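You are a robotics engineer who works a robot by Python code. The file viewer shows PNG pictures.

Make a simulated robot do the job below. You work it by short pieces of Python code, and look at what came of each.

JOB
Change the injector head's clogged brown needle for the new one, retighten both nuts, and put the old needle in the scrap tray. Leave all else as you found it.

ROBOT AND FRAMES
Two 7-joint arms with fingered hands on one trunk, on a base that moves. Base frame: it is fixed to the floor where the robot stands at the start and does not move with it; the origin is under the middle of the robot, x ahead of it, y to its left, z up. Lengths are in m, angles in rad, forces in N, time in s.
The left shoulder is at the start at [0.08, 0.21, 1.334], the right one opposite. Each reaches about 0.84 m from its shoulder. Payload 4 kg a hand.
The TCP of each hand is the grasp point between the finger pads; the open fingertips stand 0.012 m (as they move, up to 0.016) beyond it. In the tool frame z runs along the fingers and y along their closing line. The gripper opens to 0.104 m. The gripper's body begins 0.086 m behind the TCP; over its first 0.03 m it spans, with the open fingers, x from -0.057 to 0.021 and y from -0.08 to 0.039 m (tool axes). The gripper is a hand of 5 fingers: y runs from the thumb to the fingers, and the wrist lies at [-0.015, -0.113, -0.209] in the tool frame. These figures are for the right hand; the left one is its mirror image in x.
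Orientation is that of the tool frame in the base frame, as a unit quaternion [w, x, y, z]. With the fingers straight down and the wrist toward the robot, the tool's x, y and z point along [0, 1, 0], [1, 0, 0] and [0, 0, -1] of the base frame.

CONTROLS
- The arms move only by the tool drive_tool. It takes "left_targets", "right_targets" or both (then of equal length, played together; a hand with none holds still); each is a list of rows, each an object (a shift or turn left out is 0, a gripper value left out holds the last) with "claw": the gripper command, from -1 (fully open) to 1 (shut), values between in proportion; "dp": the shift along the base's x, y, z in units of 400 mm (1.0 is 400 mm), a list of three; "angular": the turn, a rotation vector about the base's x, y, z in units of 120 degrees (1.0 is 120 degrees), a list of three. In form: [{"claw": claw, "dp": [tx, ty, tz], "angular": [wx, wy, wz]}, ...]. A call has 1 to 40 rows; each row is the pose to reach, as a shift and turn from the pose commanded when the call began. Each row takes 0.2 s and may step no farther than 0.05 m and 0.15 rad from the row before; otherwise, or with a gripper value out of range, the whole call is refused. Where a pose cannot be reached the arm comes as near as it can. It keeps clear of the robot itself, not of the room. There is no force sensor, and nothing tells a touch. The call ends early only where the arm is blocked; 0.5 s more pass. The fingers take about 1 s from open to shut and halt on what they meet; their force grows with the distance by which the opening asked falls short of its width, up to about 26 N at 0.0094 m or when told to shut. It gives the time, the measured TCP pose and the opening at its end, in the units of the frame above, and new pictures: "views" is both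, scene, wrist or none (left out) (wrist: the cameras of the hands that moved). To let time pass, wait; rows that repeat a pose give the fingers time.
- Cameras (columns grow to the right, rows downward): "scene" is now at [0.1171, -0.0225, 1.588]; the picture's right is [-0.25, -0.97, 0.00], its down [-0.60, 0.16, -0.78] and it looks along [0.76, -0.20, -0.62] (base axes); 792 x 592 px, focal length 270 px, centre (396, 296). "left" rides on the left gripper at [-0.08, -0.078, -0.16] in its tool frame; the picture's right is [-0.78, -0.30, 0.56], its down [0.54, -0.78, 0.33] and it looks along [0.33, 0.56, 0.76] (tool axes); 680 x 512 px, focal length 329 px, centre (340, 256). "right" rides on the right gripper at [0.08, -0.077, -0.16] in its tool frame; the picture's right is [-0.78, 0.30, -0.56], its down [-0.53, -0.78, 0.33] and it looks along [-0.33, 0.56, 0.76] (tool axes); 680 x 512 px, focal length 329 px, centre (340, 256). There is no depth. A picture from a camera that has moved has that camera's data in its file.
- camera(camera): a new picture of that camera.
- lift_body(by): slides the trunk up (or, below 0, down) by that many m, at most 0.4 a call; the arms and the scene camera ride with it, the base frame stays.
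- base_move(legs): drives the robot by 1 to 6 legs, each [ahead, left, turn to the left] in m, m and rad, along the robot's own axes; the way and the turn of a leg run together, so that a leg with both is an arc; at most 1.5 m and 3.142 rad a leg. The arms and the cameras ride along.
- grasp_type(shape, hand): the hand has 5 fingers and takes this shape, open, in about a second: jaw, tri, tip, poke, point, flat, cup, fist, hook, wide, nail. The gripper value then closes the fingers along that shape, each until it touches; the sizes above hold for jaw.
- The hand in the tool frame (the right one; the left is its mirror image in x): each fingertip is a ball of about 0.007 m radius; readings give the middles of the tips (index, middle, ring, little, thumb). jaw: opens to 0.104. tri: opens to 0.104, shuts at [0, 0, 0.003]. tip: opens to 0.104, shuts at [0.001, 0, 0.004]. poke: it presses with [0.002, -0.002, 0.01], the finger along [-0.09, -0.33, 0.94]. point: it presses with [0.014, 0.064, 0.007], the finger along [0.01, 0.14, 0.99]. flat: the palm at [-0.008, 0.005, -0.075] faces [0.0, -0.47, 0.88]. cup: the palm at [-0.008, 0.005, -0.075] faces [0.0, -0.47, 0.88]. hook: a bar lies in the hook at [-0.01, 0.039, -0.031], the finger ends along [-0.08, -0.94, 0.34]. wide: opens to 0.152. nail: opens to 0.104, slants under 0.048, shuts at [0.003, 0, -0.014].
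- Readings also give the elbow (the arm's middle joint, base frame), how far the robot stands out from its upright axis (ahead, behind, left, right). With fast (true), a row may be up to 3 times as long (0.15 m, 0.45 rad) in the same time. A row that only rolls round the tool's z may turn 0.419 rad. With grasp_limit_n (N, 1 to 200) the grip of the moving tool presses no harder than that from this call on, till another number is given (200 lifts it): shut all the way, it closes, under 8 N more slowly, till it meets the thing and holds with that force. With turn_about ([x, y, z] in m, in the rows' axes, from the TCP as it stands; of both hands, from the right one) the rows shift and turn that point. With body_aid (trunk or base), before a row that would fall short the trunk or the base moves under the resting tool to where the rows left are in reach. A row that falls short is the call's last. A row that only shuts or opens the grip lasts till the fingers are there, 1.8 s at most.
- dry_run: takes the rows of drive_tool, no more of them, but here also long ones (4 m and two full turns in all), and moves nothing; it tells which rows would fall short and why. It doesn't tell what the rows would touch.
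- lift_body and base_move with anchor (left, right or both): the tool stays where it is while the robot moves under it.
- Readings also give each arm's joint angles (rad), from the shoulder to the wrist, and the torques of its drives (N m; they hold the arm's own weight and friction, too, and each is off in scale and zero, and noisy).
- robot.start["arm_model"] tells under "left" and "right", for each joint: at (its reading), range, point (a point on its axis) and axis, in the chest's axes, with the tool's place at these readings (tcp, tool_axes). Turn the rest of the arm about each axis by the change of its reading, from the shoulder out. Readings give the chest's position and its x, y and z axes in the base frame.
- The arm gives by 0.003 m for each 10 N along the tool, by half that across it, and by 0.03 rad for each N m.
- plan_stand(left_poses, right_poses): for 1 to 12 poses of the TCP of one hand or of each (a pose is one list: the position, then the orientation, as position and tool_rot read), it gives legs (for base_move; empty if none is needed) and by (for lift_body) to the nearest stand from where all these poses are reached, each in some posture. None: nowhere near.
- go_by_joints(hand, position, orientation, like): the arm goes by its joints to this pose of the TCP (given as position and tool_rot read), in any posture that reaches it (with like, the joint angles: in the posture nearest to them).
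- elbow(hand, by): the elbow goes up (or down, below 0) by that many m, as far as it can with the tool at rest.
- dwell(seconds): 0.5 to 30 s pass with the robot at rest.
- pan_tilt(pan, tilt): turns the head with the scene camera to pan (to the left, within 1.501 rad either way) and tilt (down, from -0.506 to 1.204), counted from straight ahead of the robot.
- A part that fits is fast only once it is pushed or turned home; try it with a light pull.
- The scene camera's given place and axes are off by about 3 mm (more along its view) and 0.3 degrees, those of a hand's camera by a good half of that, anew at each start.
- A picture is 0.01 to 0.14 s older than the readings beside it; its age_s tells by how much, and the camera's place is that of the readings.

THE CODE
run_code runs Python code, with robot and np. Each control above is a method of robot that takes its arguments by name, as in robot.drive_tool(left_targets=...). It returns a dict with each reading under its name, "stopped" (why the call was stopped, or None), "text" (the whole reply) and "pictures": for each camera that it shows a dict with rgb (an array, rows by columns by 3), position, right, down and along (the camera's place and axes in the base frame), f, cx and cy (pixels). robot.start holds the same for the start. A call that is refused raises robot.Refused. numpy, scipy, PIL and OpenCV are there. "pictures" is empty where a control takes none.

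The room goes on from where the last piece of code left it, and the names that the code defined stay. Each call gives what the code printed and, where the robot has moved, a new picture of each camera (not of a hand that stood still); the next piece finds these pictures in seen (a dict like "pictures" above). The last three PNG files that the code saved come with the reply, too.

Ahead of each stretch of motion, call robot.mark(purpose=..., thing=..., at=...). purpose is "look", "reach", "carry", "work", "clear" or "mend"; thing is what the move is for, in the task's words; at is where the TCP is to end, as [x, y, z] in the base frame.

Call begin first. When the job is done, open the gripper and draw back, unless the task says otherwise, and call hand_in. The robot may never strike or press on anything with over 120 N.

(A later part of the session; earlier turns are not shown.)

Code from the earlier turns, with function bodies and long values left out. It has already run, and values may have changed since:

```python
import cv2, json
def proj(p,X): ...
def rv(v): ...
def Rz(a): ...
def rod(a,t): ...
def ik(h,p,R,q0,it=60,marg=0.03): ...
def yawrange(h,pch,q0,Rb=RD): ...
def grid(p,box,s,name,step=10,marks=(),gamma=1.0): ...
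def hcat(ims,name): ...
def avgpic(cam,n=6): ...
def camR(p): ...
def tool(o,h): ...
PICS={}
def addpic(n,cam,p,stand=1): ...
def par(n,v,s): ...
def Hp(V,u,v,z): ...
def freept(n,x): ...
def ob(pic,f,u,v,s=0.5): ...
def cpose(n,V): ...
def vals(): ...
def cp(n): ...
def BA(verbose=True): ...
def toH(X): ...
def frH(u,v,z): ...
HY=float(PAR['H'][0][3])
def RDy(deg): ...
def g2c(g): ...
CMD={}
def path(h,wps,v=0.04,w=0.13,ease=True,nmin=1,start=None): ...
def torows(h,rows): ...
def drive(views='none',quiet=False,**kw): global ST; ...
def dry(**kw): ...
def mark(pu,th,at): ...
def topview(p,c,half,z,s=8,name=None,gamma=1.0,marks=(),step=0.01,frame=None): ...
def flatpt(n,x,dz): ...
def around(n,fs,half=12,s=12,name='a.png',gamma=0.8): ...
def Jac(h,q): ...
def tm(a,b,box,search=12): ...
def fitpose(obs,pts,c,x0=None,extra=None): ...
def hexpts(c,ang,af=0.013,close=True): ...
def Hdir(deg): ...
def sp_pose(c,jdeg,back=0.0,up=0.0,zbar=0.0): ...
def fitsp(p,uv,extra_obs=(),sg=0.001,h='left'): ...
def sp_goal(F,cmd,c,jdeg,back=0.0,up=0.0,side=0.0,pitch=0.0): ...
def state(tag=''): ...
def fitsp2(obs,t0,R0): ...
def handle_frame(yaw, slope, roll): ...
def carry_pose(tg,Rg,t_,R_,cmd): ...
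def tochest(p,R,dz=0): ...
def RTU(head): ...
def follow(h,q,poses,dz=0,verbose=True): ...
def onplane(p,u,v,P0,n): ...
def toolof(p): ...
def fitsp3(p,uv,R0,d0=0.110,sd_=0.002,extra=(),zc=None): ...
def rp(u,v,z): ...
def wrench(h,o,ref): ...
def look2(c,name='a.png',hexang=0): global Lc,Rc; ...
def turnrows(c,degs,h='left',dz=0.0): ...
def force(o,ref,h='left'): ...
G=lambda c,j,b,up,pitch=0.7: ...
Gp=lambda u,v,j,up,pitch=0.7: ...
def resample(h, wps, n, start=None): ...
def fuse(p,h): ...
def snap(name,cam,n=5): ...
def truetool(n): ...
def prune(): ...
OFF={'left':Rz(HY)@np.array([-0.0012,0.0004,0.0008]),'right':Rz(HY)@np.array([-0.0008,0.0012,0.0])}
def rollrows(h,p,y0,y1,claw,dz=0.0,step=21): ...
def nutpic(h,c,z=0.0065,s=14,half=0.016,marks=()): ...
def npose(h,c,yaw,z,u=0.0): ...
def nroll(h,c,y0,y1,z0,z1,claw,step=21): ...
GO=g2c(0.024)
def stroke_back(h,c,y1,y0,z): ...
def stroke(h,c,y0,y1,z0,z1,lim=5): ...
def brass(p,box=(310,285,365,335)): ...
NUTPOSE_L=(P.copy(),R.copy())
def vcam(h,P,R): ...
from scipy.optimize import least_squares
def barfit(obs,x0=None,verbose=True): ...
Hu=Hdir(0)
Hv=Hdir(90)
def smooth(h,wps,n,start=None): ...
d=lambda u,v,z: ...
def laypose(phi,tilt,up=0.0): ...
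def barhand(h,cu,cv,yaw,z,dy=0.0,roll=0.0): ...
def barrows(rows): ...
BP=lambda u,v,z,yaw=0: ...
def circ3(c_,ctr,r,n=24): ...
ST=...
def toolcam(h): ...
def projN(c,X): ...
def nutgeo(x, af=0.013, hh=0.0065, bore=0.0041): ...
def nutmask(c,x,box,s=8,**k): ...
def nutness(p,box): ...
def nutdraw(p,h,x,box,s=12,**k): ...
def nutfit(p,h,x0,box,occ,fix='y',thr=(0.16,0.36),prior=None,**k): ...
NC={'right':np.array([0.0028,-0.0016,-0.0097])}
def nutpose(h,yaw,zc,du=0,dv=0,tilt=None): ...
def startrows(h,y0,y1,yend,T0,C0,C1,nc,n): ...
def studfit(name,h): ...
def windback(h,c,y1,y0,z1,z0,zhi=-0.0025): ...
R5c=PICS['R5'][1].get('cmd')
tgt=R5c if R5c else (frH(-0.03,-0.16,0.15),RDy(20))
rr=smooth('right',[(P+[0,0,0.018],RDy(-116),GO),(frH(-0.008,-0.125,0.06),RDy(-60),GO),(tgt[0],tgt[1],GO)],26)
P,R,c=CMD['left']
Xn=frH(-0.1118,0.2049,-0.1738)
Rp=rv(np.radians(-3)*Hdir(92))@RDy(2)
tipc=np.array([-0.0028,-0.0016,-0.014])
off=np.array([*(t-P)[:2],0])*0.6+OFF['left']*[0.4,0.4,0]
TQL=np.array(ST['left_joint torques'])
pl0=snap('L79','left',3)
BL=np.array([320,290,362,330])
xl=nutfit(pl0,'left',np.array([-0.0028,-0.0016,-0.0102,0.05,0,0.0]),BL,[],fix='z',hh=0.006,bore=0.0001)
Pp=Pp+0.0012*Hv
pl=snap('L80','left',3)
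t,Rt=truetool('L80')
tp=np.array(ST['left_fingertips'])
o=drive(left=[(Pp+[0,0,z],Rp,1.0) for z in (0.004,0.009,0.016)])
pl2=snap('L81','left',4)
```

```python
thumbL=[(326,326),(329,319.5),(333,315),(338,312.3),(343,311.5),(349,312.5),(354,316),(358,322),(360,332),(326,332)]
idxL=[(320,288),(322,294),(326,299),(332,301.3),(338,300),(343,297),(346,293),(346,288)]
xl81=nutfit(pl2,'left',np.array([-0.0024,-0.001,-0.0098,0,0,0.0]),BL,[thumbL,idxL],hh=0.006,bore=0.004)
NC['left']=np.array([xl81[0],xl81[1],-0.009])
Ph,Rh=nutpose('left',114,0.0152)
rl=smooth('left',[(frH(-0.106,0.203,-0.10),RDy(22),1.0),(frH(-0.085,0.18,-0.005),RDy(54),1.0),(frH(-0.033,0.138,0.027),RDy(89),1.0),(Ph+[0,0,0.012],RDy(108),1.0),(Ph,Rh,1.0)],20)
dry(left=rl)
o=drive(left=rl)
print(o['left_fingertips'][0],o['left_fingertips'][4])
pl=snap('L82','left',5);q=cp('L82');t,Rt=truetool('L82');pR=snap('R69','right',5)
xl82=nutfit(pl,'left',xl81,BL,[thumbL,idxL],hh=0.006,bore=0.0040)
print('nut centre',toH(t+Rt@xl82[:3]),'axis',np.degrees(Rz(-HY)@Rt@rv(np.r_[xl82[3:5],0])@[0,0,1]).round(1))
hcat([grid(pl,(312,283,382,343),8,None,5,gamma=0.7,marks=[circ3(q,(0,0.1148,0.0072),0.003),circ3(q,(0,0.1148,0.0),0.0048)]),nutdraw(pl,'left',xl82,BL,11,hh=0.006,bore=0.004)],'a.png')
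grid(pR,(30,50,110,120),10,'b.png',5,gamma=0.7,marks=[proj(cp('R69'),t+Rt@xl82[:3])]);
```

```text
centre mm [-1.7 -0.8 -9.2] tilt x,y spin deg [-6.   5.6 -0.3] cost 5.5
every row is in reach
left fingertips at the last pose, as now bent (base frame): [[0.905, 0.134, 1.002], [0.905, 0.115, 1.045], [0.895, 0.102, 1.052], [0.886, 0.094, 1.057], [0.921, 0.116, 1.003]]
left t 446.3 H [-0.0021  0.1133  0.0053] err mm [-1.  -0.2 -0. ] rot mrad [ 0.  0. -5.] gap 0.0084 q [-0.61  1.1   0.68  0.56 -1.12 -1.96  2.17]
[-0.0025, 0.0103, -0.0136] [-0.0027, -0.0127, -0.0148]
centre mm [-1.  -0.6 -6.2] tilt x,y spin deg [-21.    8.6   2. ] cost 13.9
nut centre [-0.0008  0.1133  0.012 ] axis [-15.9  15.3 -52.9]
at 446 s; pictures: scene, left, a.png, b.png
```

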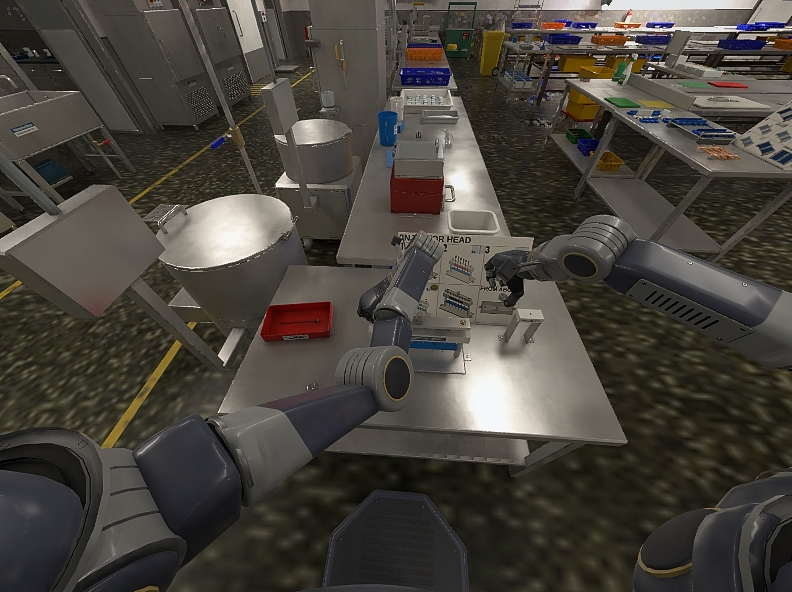

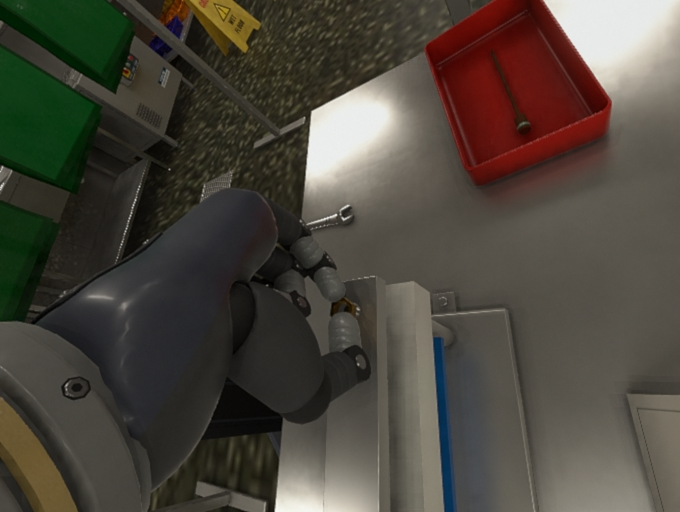

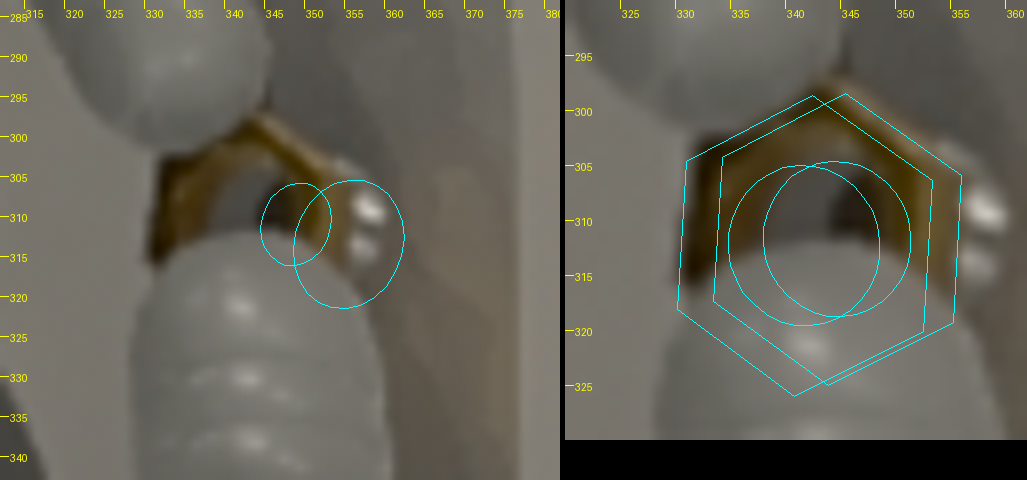

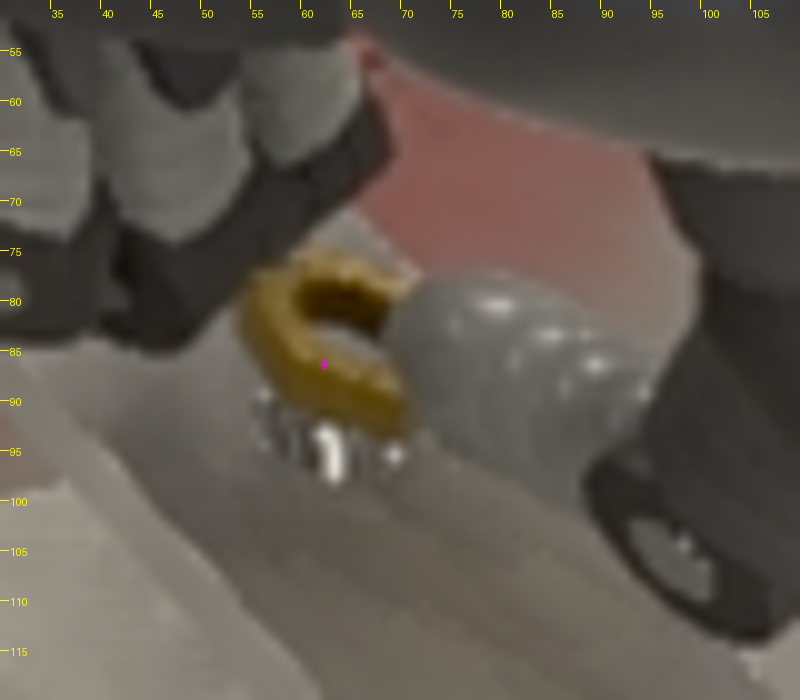

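```python
pRc=cp('R69');t,Rt=truetool('L82')
def cam_in_tool(p_,t,Rt): return dict(position=Rt.T@(p_['position']-t),right=Rt.T@p_['right'],down=Rt.T@p_['down'],along=Rt.T@p_['along'])
BR=np.array([48,68,80,100])
occR=[[(73,77),(69.5,81),(68.3,85),(69.5,89),(72,93),(80,98),(80,72)],[(64,66),(66,72),(71,76.5),(80,77),(80,66)]]
def nutfit2(views,x0,off2=np.zeros(2),**k):
    D=[]
    for p_,c,box,occ,thr in views:
        obs=np.clip((nutness(p_,box)-thr[0])/(thr[1]-thr[0]),0,1);w=np.ones(obs.shape,np.uint8)
        for poly in occ: cv2.fillPoly(w,[np.round(np.array(poly)-box[:2]-0.5).astype(np.int32)],0)
        D.append((c,box,obs,w))
    sc=np.array([.001,.001,.001,.1,.1,.1])
    def res(v):
        x=x0+v*sc;return np.r_[np.concatenate([((np.clip((nutmask(c,x,box,**k)-0.25)/0.5,0,1)-obs)*w).ravel() for c,box,obs,w in D]),0.05*v]
    s=least_squares(res,np.zeros(6),jac=lambda v:np.stack([(res(v+0.08*e)-res(v-0.08*e))/0.16 for e in np.eye(6)],1),max_nfev=30)
    x=x0+s.x*sc;print('centre mm',(x[:3]*1e3).round(1),'tilt x,y spin deg',np.degrees(x[3:]).round(1),'cost',round(s.cost,1));return x
c2=cam_in_tool(pRc,t,Rt)
studocc=[(343.5,306),(349,304.5),(350,313),(343.5,313)]
x2=nutfit2([(pl,toolcam('left'),BL,[thumbL,idxL,studocc],(0.16,0.36)),(pR,c2,BR,occR,(0.14,0.32))],xl82,hh=0.006,bore=0.004)
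print('nut centre',toH(t+Rt@x2[:3]),'axis',np.degrees(Rz(-HY)@Rt@rv(np.r_[x2[3:5],0])@[0,0,1]).round(1))
g=[projN(c2,q_) for q_ in nutgeo(x2,hh=0.006,bore=0.004)];cl=lambda a:np.r_[a,a[:1]]
hcat([grid(pR,BR,14,None,5,gamma=0.7,marks=[cl(a) for a in g]),nutdraw(pl,'left',x2,BL,11,hh=0.006,bore=0.004),grid(PICS['R68'][1],(48,74,80,106),14,None,5,gamma=0.7,marks=[circ3(pRc,(0,0.1148,0.0072),0.003),circ3(pRc,(0,0.1148,0.0),0.0048)])],'a.png');
```

```text
centre mm [-2.5 -2.  -8.7] tilt x,y spin deg [-22.5  14.9   2.7] cost 14.8
nut centre [0.0012 0.1127 0.0145] axis [-21.8  14.1 -51.1]
at 446 s; pictures: a.png
```

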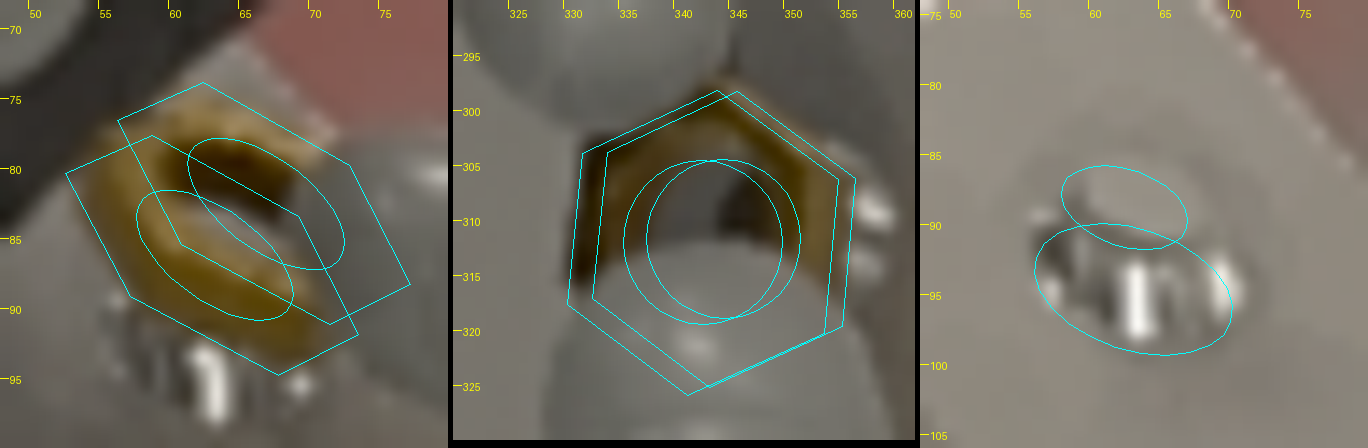

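```python
ncl=np.array([-0.0018,-0.0014,-0.0078]);P,R,c=CMD['left'];TILT=np.radians([-16,7.5,0])
R1=RDy(114)@rv(-TILT);dR=R1@R.T
tn=frH(0,0.1148,0.0072+0.003+0.0018)-dR@Rt@ncl
P1=P+(tn-t)
rl=[]
for f in (0.36,0.72,1.0):
    Rf=RDy(114)@rv(-TILT*f);rl.append(((P+R@ncl)*(1-f)+(P1+R1@ncl)*f-Rf@ncl,Rf,1.0))
dry(left=rl)
o=drive(left=rl)
pl=snap('L83','left',5);q=cp('L83');t,Rt=truetool('L83');pR=snap('R70','right',5)
print(o['left_fingertips'][0],o['left_fingertips'][4],'nut centre',toH(t+Rt@ncl))
hcat([grid(pl,(318,285,372,335),10,None,5,gamma=0.7,marks=[circ3(q,(0,0.1148,0.0072),0.003),circ3(q,(0,0.1148,0.0),0.0048)]),grid(pR,(42,66,88,106),12.5,None,5,gamma=0.7,marks=[circ3(pRc,(0,0.1148,0.015),0.004)+[1,0.6],circ3(pRc,(0,0.1148,0.0),0.0048)+[1,0.6]])],'a.png');
```

```text
every row is in reach
left fingertips at the last pose, as now bent (base frame): [[0.903, 0.135, 0.997], [0.89, 0.123, 1.04], [0.879, 0.111, 1.045], [0.868, 0.103, 1.048], [0.917, 0.118, 1.004]]
left t 447.4 H [-0.0007  0.1136  0.0046] err mm [-1.3 -0.1  1.1] rot mrad [ 7. -2.  0.] gap 0.0084 q [-0.76  0.91  0.74  1.05 -0.97 -1.84  2.06]
[-0.0025, 0.0103, -0.0136] [-0.0027, -0.0127, -0.0148] nut centre [-0.001   0.1149  0.0124]
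at 447 s; pictures: scene, left, a.png
```

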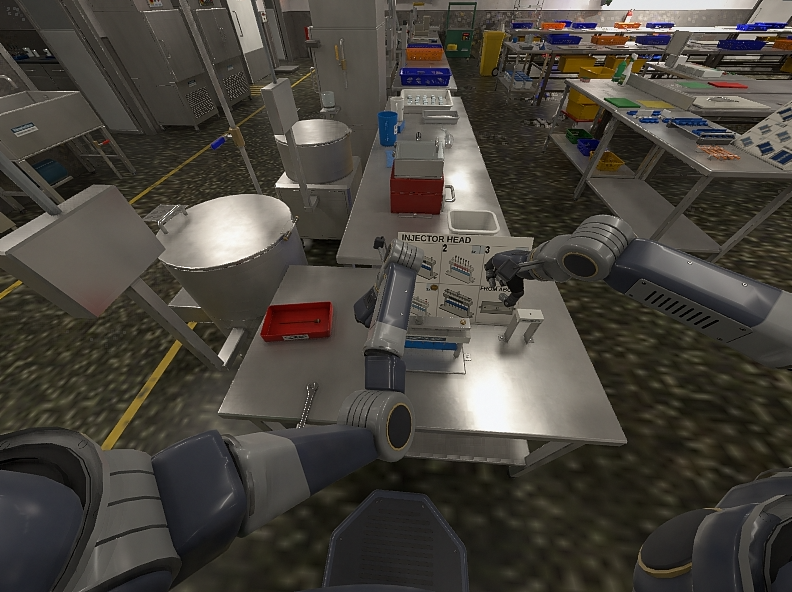

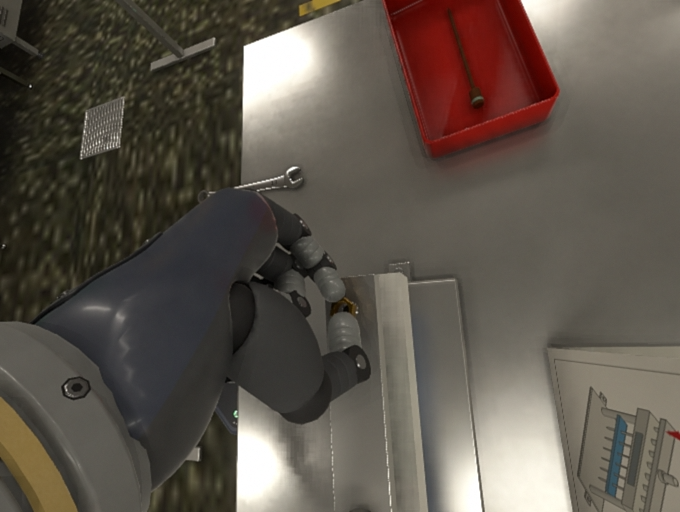

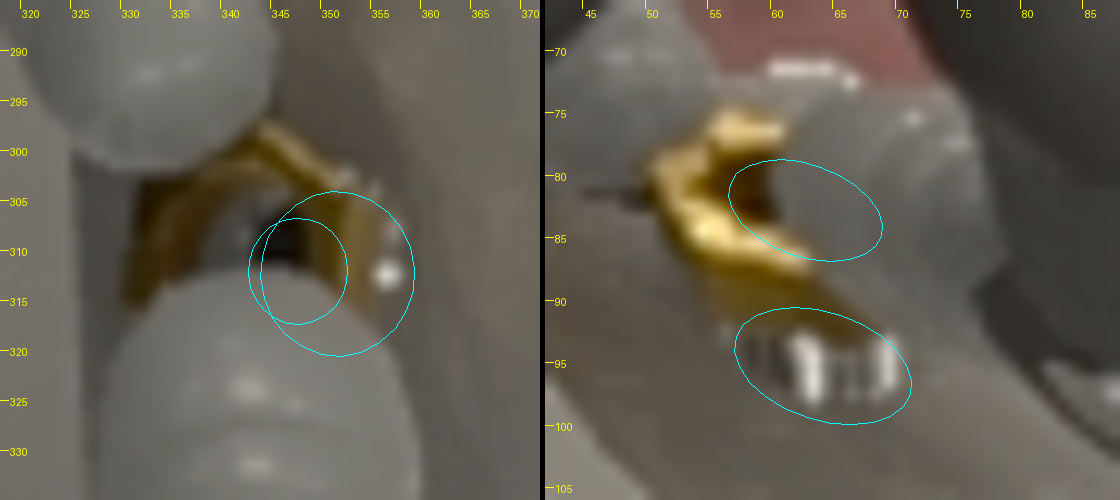

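```python
P,R,c=CMD['left'];P1=P+0.0014*Hu-0.0002*Hv;TQL=np.array(ST['left_joint torques'])
o=drive(left=[(P1+[0,0,-z],R,1.0) for z in (0.0008,0.003,0.005,0.0062)])
pl=snap('L84','left',5);q=cp('L84');t,Rt=truetool('L84');pR=snap('R71','right',5)
print(o['left_fingertips'][0],o['left_fingertips'][4],'nut centre',toH(t+Rt@ncl),force(o,TQL,'left'))
hcat([grid(pl,(318,285,372,335),10,None,5,gamma=0.7,marks=[circ3(q,(0,0.1148,0.0072),0.003),circ3(q,(0,0.1148,0.0),0.0048)]),grid(pR,(42,66,88,106),12.5,None,5,gamma=0.7,marks=[circ3(pRc,(0,0.1148,0.0105),0.004)+[1,0.6],circ3(pRc,(0,0.1148,0.0),0.0048)+[1,0.6]])],'a.png');
```

```text
left t 448.4 H [0.     0.1135 0.0007] err mm [-2.   0.   3.4] rot mrad [ 7. -4.  2.] gap 0.0081 q [-0.75  0.91  0.74  1.03 -0.97 -1.83  2.07]
[-0.0041, 0.0093, -0.0139] [-0.0022, -0.0139, -0.0145] nut centre [0.0004 0.115  0.0088] [ 0.6 -0.6 -6.1]
at 448 s; pictures: scene, left, a.png
```

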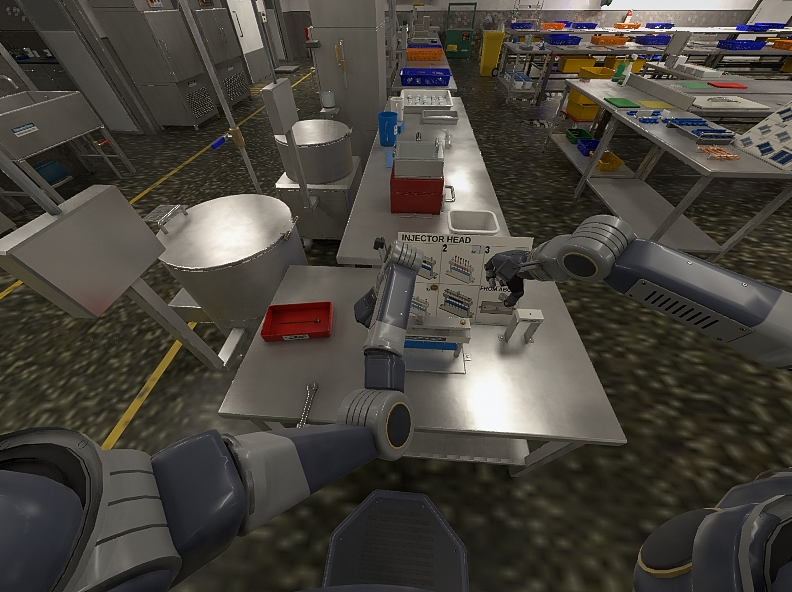

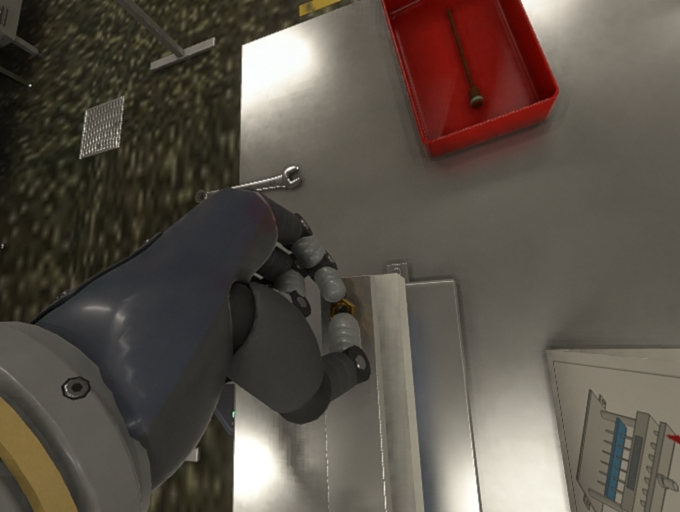

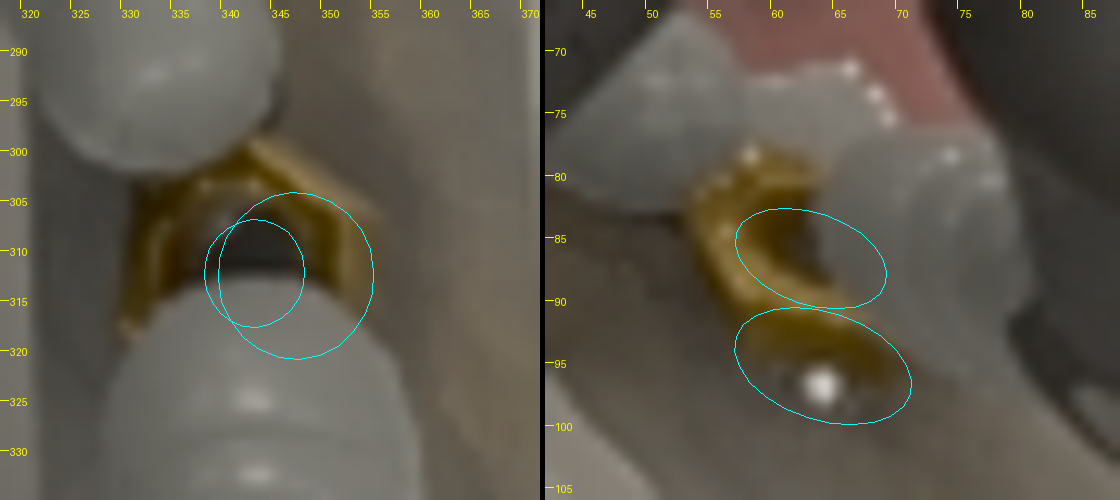

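```python
P,R,c=CMD['left'];NCl=np.array([-0.002,-0.0014,-0.0084])
C0=toH(P+R@NCl);C1=toH(frH(0,0.1148,0)-OFF['left']);print(C0,C1)
n=21;fr=np.r_[0.5,np.ones(n-2),0.5];fr=np.cumsum(fr)/fr.sum();rl=[]
for f in fr:
    d_=150*f;b=float(np.clip((d_-45)/105,0,1));R_=RDy(114-d_)@rv(-TILT*(1-b));b2=min(1,d_/100)
    Cc=np.r_[C0[:2]*(1-b2)+C1[:2]*b2,C0[2]+0.0004*b2-0.00125*d_/360]
    rl.append((frH(*Cc)-R_@NCl,R_,1.0))
dry(left=rl)
mark('work','left nut',frH(0,0.1148,-0.006))
o=drive(left=rl)
pl=snap('L85','left',5);q=cp('L85');t,Rt=truetool('L85');pR=snap('R72','right',5)
print(o['left_fingertips'][0],o['left_fingertips'][4],'nut centre',toH(t+Rt@NCl))
hcat([grid(pl,(318,285,372,335),10,None,5,gamma=0.7,marks=[circ3(q,(0,0.1148,0.0072),0.003),circ3(q,(0,0.1148,0.0),0.0048)]),grid(pR,(42,66,88,106),12.5,None,5,gamma=0.7,marks=[circ3(pRc,(0,0.1148,0.0105),0.004)+[1,0.6],circ3(pRc,(0,0.1148,0.0),0.0048)+[1,0.6]])],'a.png');
```

```text
[0.0024 0.1147 0.0059] [ 0.0009  0.1134 -0.0009]
every row is in reach
left fingertips at the last pose, as now bent (base frame): [[0.922, 0.118, 0.994], [0.914, 0.135, 1.037], [0.917, 0.151, 1.044], [0.92, 0.163, 1.049], [0.9, 0.128, 0.995]]
left t 453.0 H [0.0001 0.1158 0.0008] err mm [-3.1  1.6  3.4] rot mrad [-2. -1.  1.] gap 0.0072 q [-0.47  0.52  0.51  1.49  0.14 -1.43 -0.65]
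[-0.0039, 0.0107, -0.0129] [-0.0025, -0.0128, -0.0156] nut centre [-0.0013  0.1149  0.009 ]
at 453 s; pictures: scene, left, a.png
```

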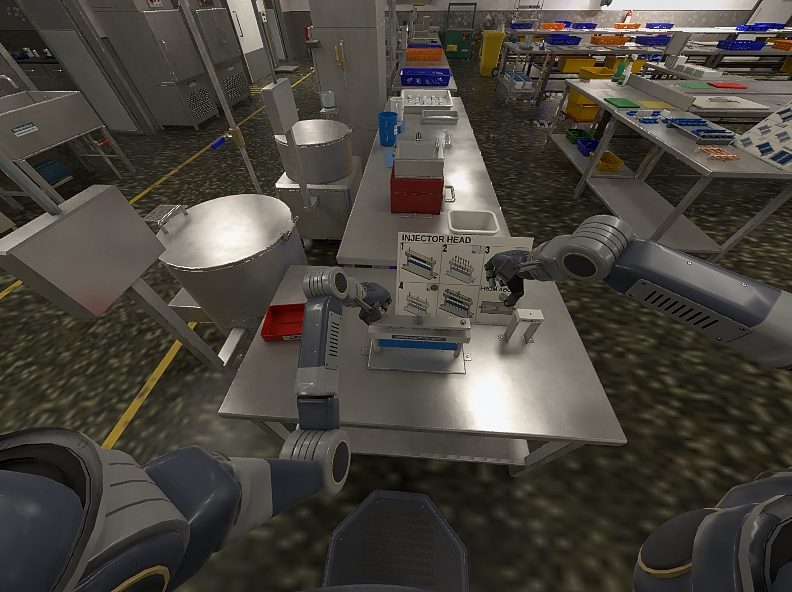

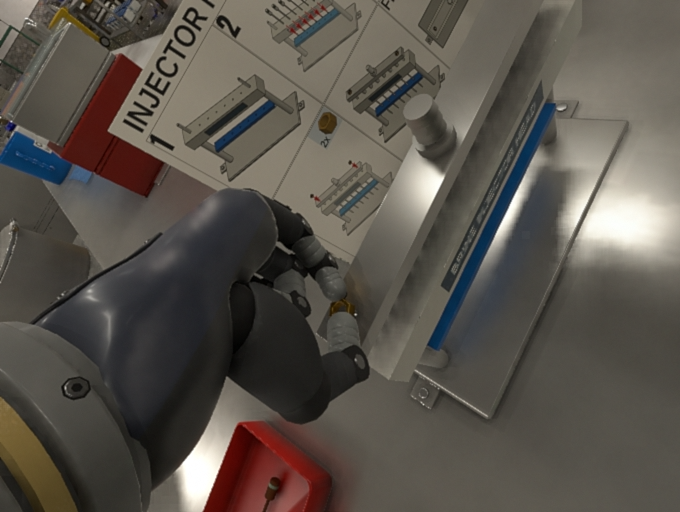

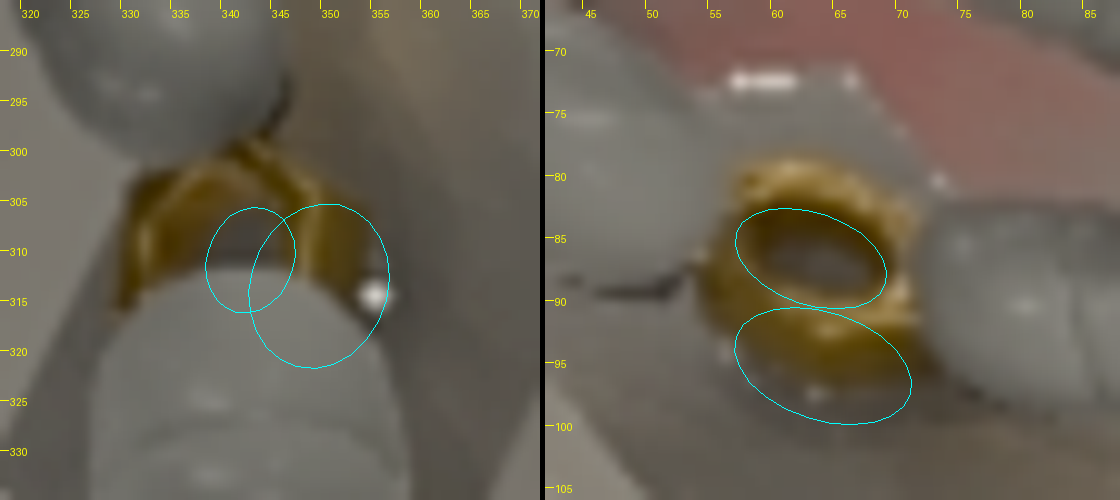

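```python
cL=0.1148
P,R,c=CMD['left'];C0=toH(P+R@NCl)
rl=startrows('left',-36,-122,-122,np.zeros(3),C0,C0,NCl,6);dry(left=rl)
o=drive(left=rl);T0=np.array(o['left_joint torques'])
pl=snap('L86','left',4);pR=snap('R73','right',4)
P,R,c=CMD['left']
o=drive(left=[(P+[0,0,0.003],R,1.0),(P+[0,0,0.0058],R,1.0)])
print(o['left_fingertips'][0],o['left_fingertips'][4],force(o,T0,'left'))
pl2=snap('L87','left',4);pR2=snap('R74','right',4)
hcat([grid(p_,(318,285,372,335),6,None,5,gamma=0.7) for p_ in(pl,pl2)]+[grid(p_,(42,66,88,106),7.5,None,5,gamma=0.7) for p_ in(pR,pR2)],'a.png');
```

```text
every row is in reach
left fingertips at the last pose, as now bent (base frame): [[0.906, 0.113, 0.992], [0.923, 0.123, 1.036], [0.939, 0.121, 1.043], [0.951, 0.118, 1.048], [0.915, 0.135, 0.995]]
left t 454.6 H [ 0.0016  0.1129 -0.0009] err mm [-0.3  1.7  2. ] rot mrad [-2.  5.  2.] gap 0.0077 q [-0.13  1.02  0.21  0.61  0.4  -1.92 -1.99]
left t 455.2 H [0.0004 0.1131 0.0017] err mm [-1.4  2.  -1.2] rot mrad [-1.  7.  2.] gap 0.0071 q [-0.13  1.01  0.21  0.62  0.41 -1.93 -1.98]
[-0.0035, 0.0102, -0.0135] [-0.0034, -0.0142, -0.0148] [-0.2  1.6  5.2]
at 455 s; pictures: scene, left, a.png
```

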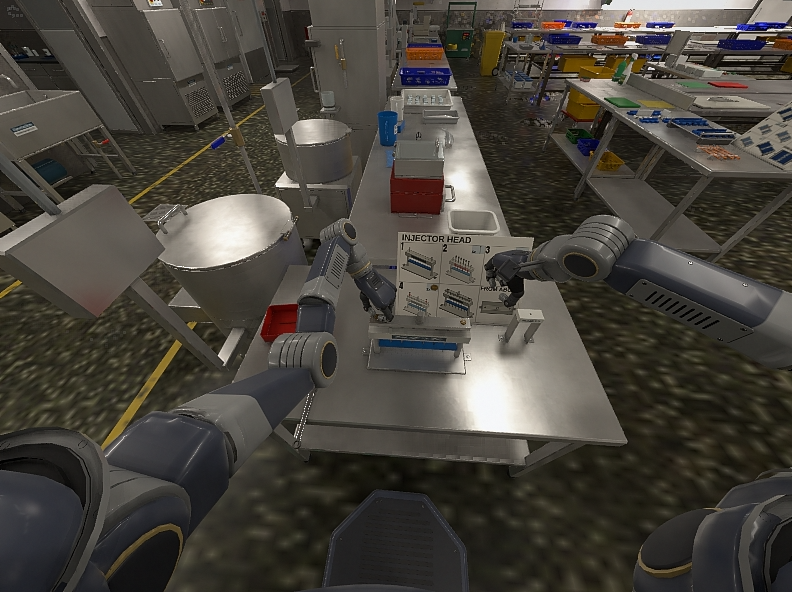

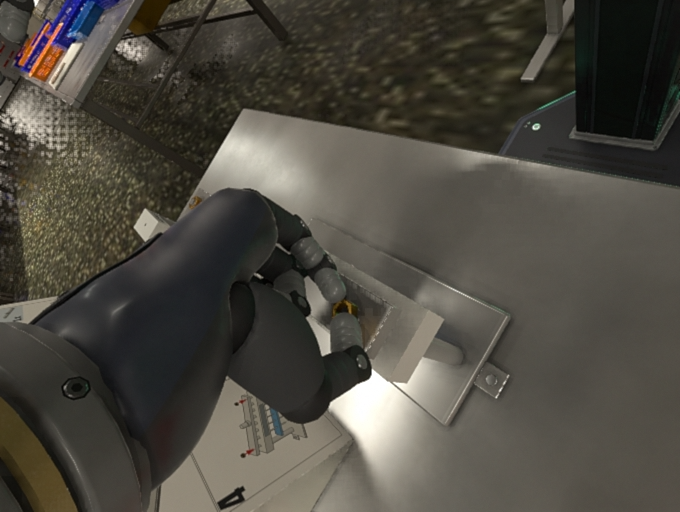

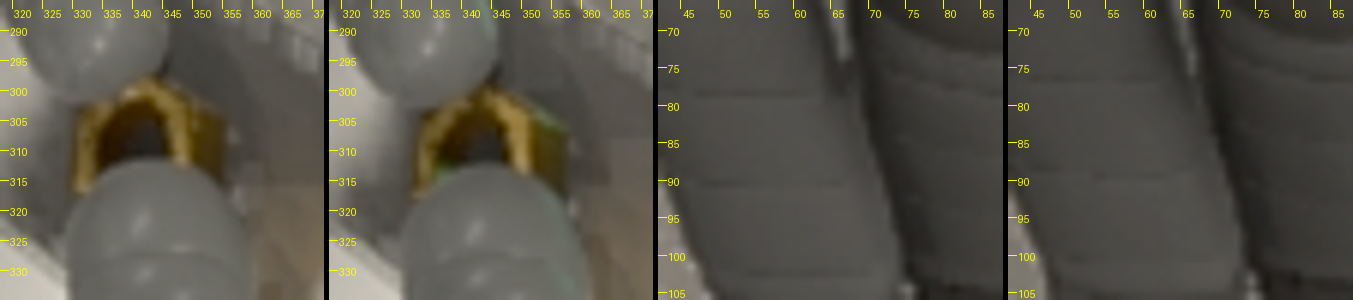

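```python
P,R,c=CMD['left']
o=drive(left=[(P+[0,0,-0.002],R,GO)],quiet=True)
ims=[];y1=-122
for k,(z0,z1) in enumerate([(-0.0044,-0.0049),(-0.0048,-0.0051),(-0.005,-0.0053)]):
    o=windback('left',cL,y1,117,None,z0);ims.append(snap('L88_%d'%k,'left',3))
    o=stroke('left',cL,117,-123,z0,z1);y1=-123
    pb=snap('L89_%d'%k,'left',3);ims.append(pb)
    if not 0.006<o['left_finger_gap']<0.012: break
BvL=(316,285,366,335)
hcat([grid(p_,BvL,4.6,None,5,gamma=0.7) for p_ in ims],'a.png');
```

```text
left t 459.0 H [-0.0034  0.1133 -0.0045] err mm [-1.6  0.1  0.8] rot mrad [ 4. -4.  1.] gap 0.0238 q [-0.59  1.12  0.7   0.49 -1.1  -1.95  2.26]
  shut: gap 0.0084 tips [-0.0046, 0.0109, -0.0131] [-0.0032, -0.0142, -0.0153] t 460.5
left t 464.0 H [ 0.0004  0.1114 -0.005 ] err mm [-2.1  0.2  0.8] rot mrad [3. 5. 4.] gap 0.0079 q [-0.13  1.02  0.22  0.59  0.39 -1.92 -2.01]
  end tips [-0.0046, 0.0109, -0.0131] [-0.0032, -0.0142, -0.0153] [-1.3, 14.16, 0.74, 4.76, 1.04, -0.72, 0.02]
left t 466.8 H [-0.0035  0.1122 -0.0055] err mm [-1.8 -1.   0.2] rot mrad [ 0. -2.  4.] gap 0.0233 q [-0.59  1.13  0.71  0.48 -1.11 -1.94  2.27]
  shut: gap 0.0122 tips [-0.003, 0.0133, -0.0134] [-0.0031, -0.0135, -0.0142] t 468.1
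left t 471.5 H [ 0.0023  0.1116 -0.0057] err mm [-0.2  0.4  0.3] rot mrad [-4. -9.  6.] gap 0.0098 q [-0.13  1.01  0.22  0.6   0.39 -1.91 -2.02]
  end tips [-0.0033, 0.0106, -0.0142] [-0.0031, -0.0135, -0.0142] [-1.73, 15.27, 0.7, 4.9, 1.37, -0.26, -0.03]
left t 475.6 H [-0.0032  0.1133 -0.0039] err mm [-1.4  0.2  2. ] rot mrad [ 0. -2.  3.] gap 0.0247 q [-0.59  1.12  0.71  0.49 -1.12 -1.94  2.26]
  shut: gap 0.011 tips [-0.002, 0.0115, -0.0144] [-0.0028, -0.0135, -0.017] t 477.3
left t 480.7 H [ 0.0019  0.1126 -0.0037] err mm [-0.5  1.4  2.5] rot mrad [ 1.  2. -5.] gap 0.009 q [-0.13  1.02  0.22  0.58  0.38 -1.92 -2.02]
  end tips [-0.0028, 0.0103, -0.0141] [-0.0027, -0.0138, -0.0148] [-1.41, 14.22, 0.61, 5.12, 0.84, -0.47, -0.04]
at 481 s; pictures: scene, left, a.png
```

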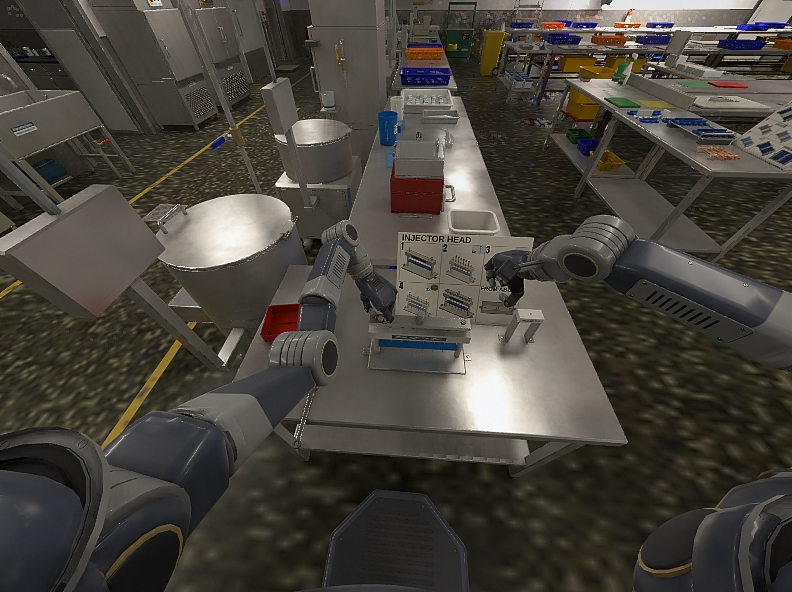

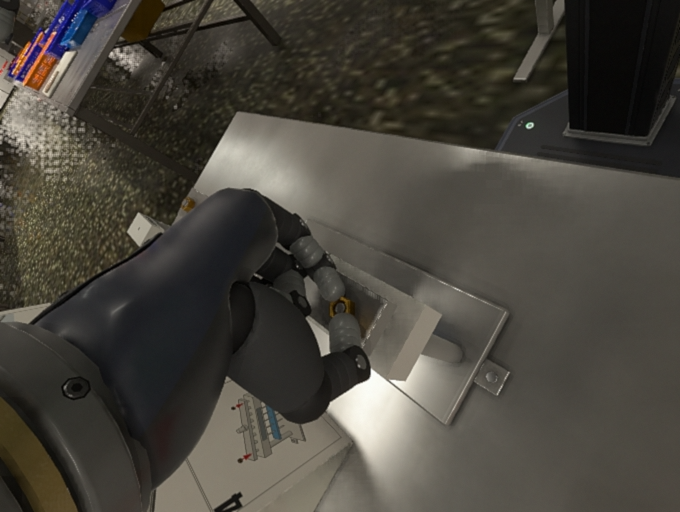

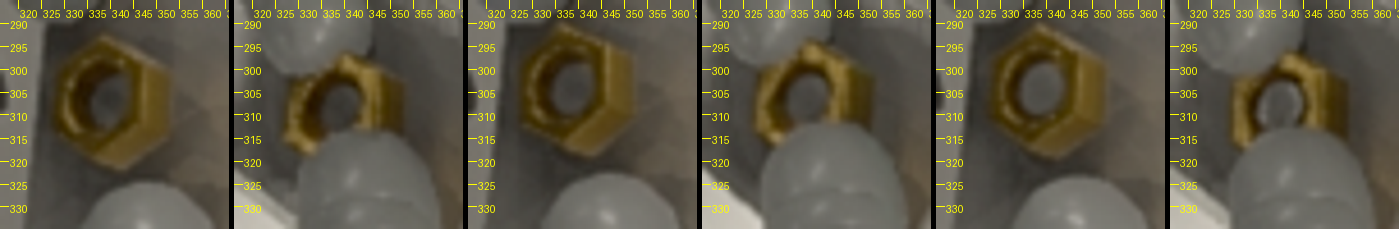

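```python
ims=[]
for k,(z0,z1) in enumerate([(-0.0053,-0.0055),(-0.0055,-0.0057)]):
    o=windback('left',cL,-123,117,None,z0);ims.append(snap('L90_%d'%k,'left',3))
    o=stroke('left',cL,117,-123,z0,z1)
    pb=snap('L91_%d'%k,'left',3);ims.append(pb)
    if not 0.006<o['left_finger_gap']<0.012: break
hcat([grid(p_,BvL,6.6,None,5,gamma=0.7) for p_ in ims],'a.png')
hcat([studfit(n,'left') for n in ('L90_0','L91_0','L90_1','L91_1') if n in PICS],'b.png');
```

```text
left t 483.5 H [-0.0045  0.1133 -0.0048] err mm [-2.7  0.1  1.4] rot mrad [ 6. -1. -2.] gap 0.0245 q [-0.6   1.12  0.75  0.49 -1.16 -1.93  2.26]
  shut: gap 0.0104 tips [-0.0026, 0.0108, -0.013] [-0.0014, -0.0139, -0.0159] t 484.8
left t 487.8 H [ 0.0021  0.1123 -0.0059] err mm [-0.3  1.1  0.5] rot mrad [-0.  9. -1.] gap 0.0097 q [-0.14  1.03  0.25  0.56  0.36 -1.91 -2.03]
  end tips [-0.0043, 0.0102, -0.0143] [-0.0031, -0.0144, -0.0149] [-1.02, 14.0, 0.55, 4.27, 0.88, -0.58, -0.04]
left t 491.6 H [-0.0028  0.113  -0.0057] err mm [-1.  -0.2  0.7] rot mrad [ 2.  2. -0.] gap 0.024 q [-0.59  1.13  0.74  0.47 -1.14 -1.93  2.26]
  shut: gap 0.0104 tips [-0.0019, 0.0122, -0.0146] [-0.0026, -0.0131, -0.0161] t 495.2
left t 498.2 H [ 0.001   0.1135 -0.0058] err mm [-1.4  2.3  0.8] rot mrad [-3.  8. -5.] gap 0.0089 q [-0.14  1.02  0.25  0.58  0.36 -1.92 -2.03]
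  end tips [-0.0032, 0.0099, -0.0143] [-0.0035, -0.0138, -0.015] [-1.06, 14.05, 0.17, 4.25, 0.98, -0.54, -0.01]
at 498 s; pictures: scene, a.png, b.png
```

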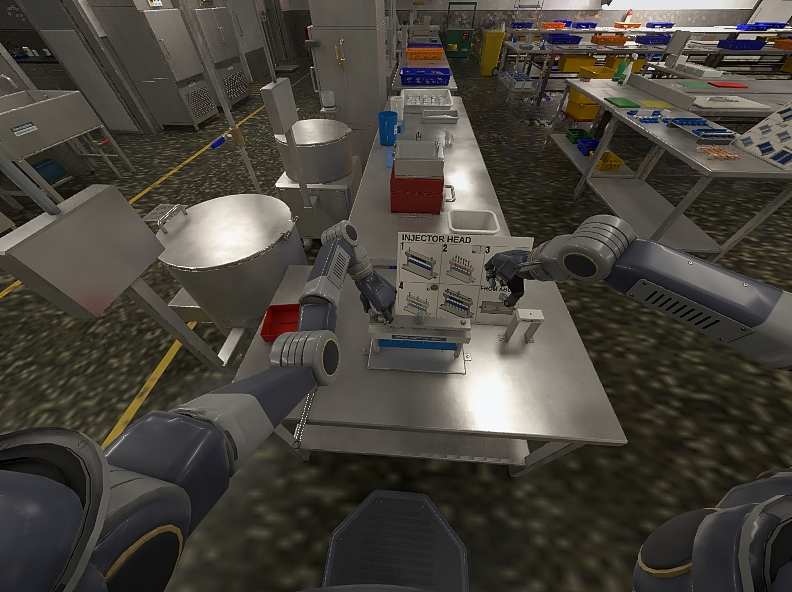

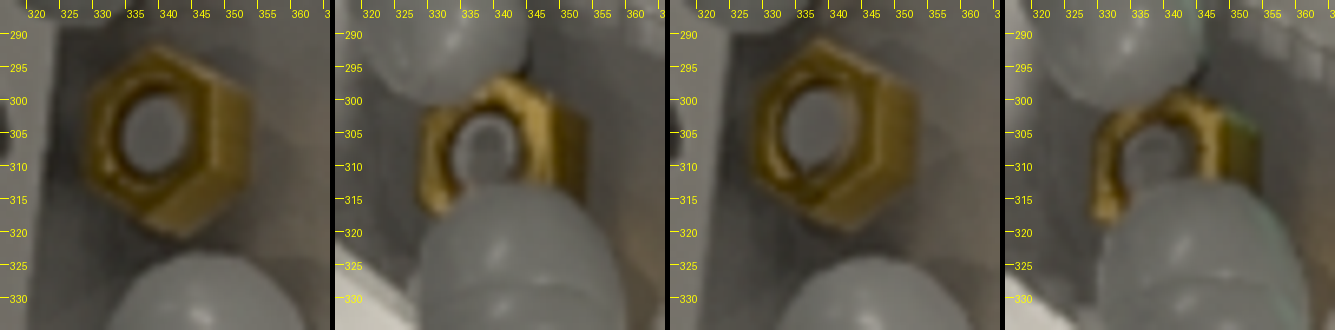

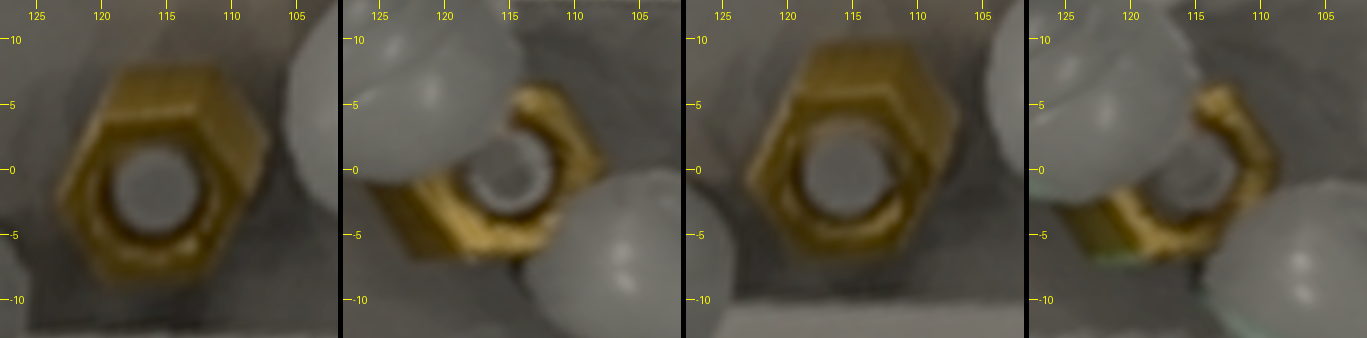

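```python
o=windback('left',cL,-123,62,None,-0.0056);pa=snap('L92','left',3)
o=stroke('left',cL,62,-45,-0.0056,-0.0058)
pb=snap('L93','left',4);pR=snap('R75','right',4)
hcat([grid(p_,BvL,9,None,5,gamma=0.7) for p_ in (pa,pb)],'a.png')
hcat([studfit(n,'left') for n in ('L92','L93')]+[topview(cp('R75'),(0,0.1148),(0.013,0.013),0.0062,s=13,step=0.005,gamma=0.7),topview(cp('R5'),(0,0.1148),(0.013,0.013),0.0062,s=13,step=0.005,gamma=0.7)],'b.png');
```

```text
left t 500.7 H [-0.0028  0.1158 -0.0056] err mm [-2.   0.4  0.9] rot mrad [ 4. -2. -3.] gap 0.0238 q [-0.85  0.74  0.64  1.18 -1.06 -1.61  1.25]
  shut: gap 0.0101 tips [-0.0039, 0.0126, -0.0139] [-0.003, -0.0119, -0.016] t 502.4
left t 504.2 H [ 0.0022  0.1154 -0.0057] err mm [-1.2  1.   1. ] rot mrad [-0. -8. -5.] gap 0.0091 q [-0.46  0.56  0.57  1.44  0.2  -1.48 -0.86]
  end tips [-0.0043, 0.0115, -0.0135] [-0.0027, -0.013, -0.0148] [0.94, 10.63, -0.51, 5.3, 0.32, 0.88, -0.18]
at 504 s; pictures: scene, left, a.png, b.png
```

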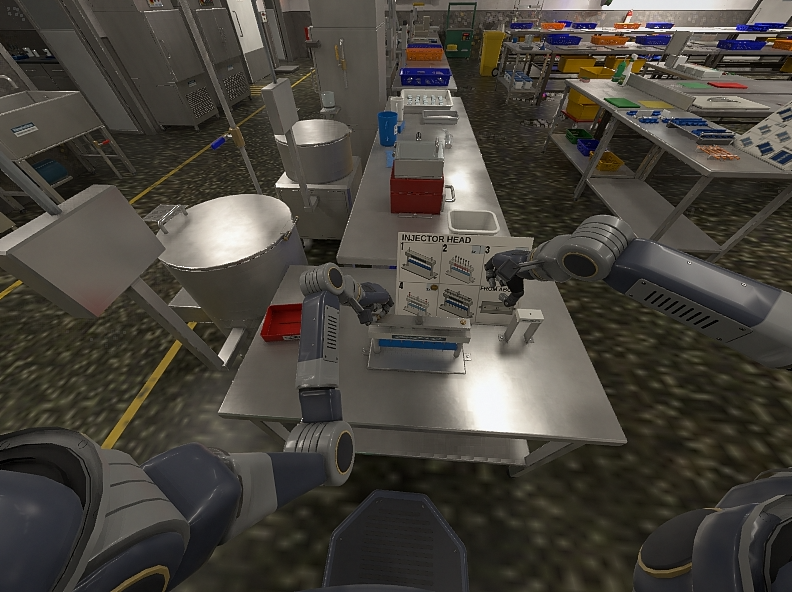

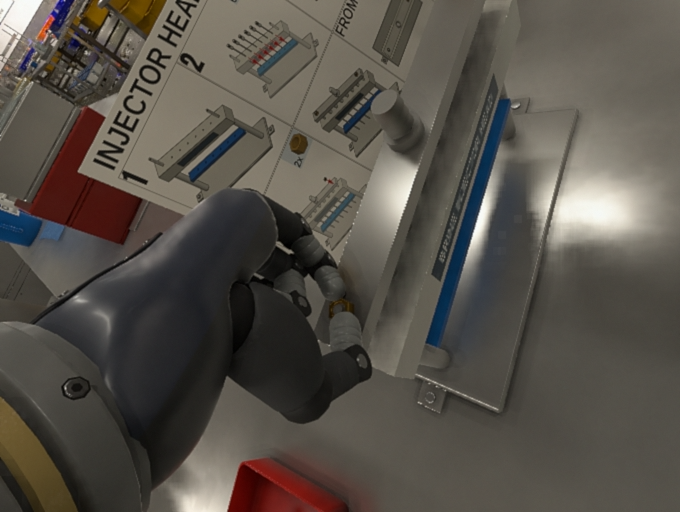

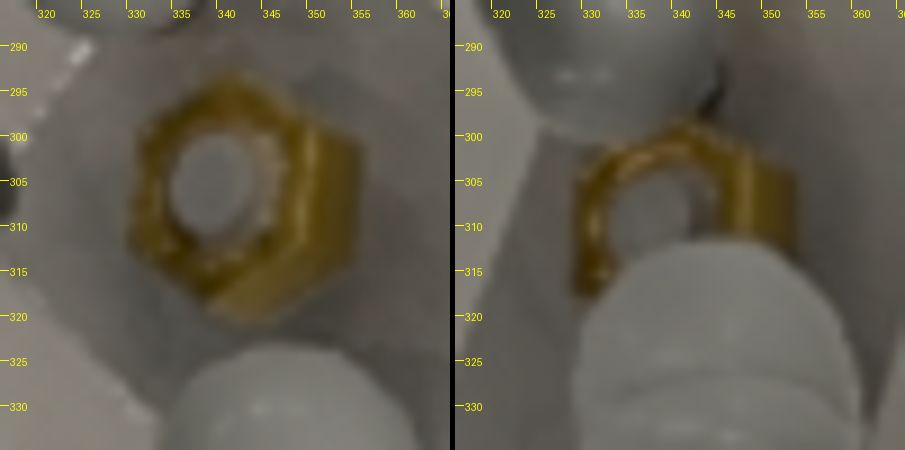

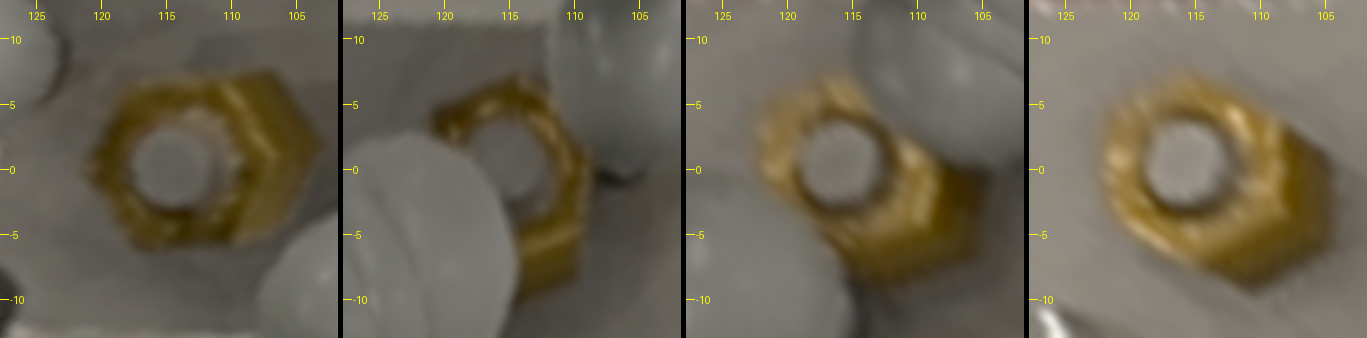

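```python
o=drive(left=nroll('left',cL,-45,-90,-0.0058,-0.0059,1.0,step=16))
pb2=snap('L94','left',4);pR=snap('R76','right',4)
hcat([grid(p_,BvL,9,None,5,gamma=0.7) for p_ in (pb,pb2)],'a.png')
hcat([studfit(n,'left') for n in ('L93','L94')]+[topview(cp('R76'),(0,0.1148),(0.013,0.013),0.0062,s=13,step=0.005,gamma=0.7)],'b.png');
```

```text
left t 505.3 H [ 0.0005  0.114  -0.0045] err mm [-2.9  1.6  2.3] rot mrad [ 0.  0. -2.] gap 0.0095 q [-0.24  0.8   0.44  1.01  0.34 -1.8  -1.56]
at 505 s; pictures: scene, left, a.png, b.png
```

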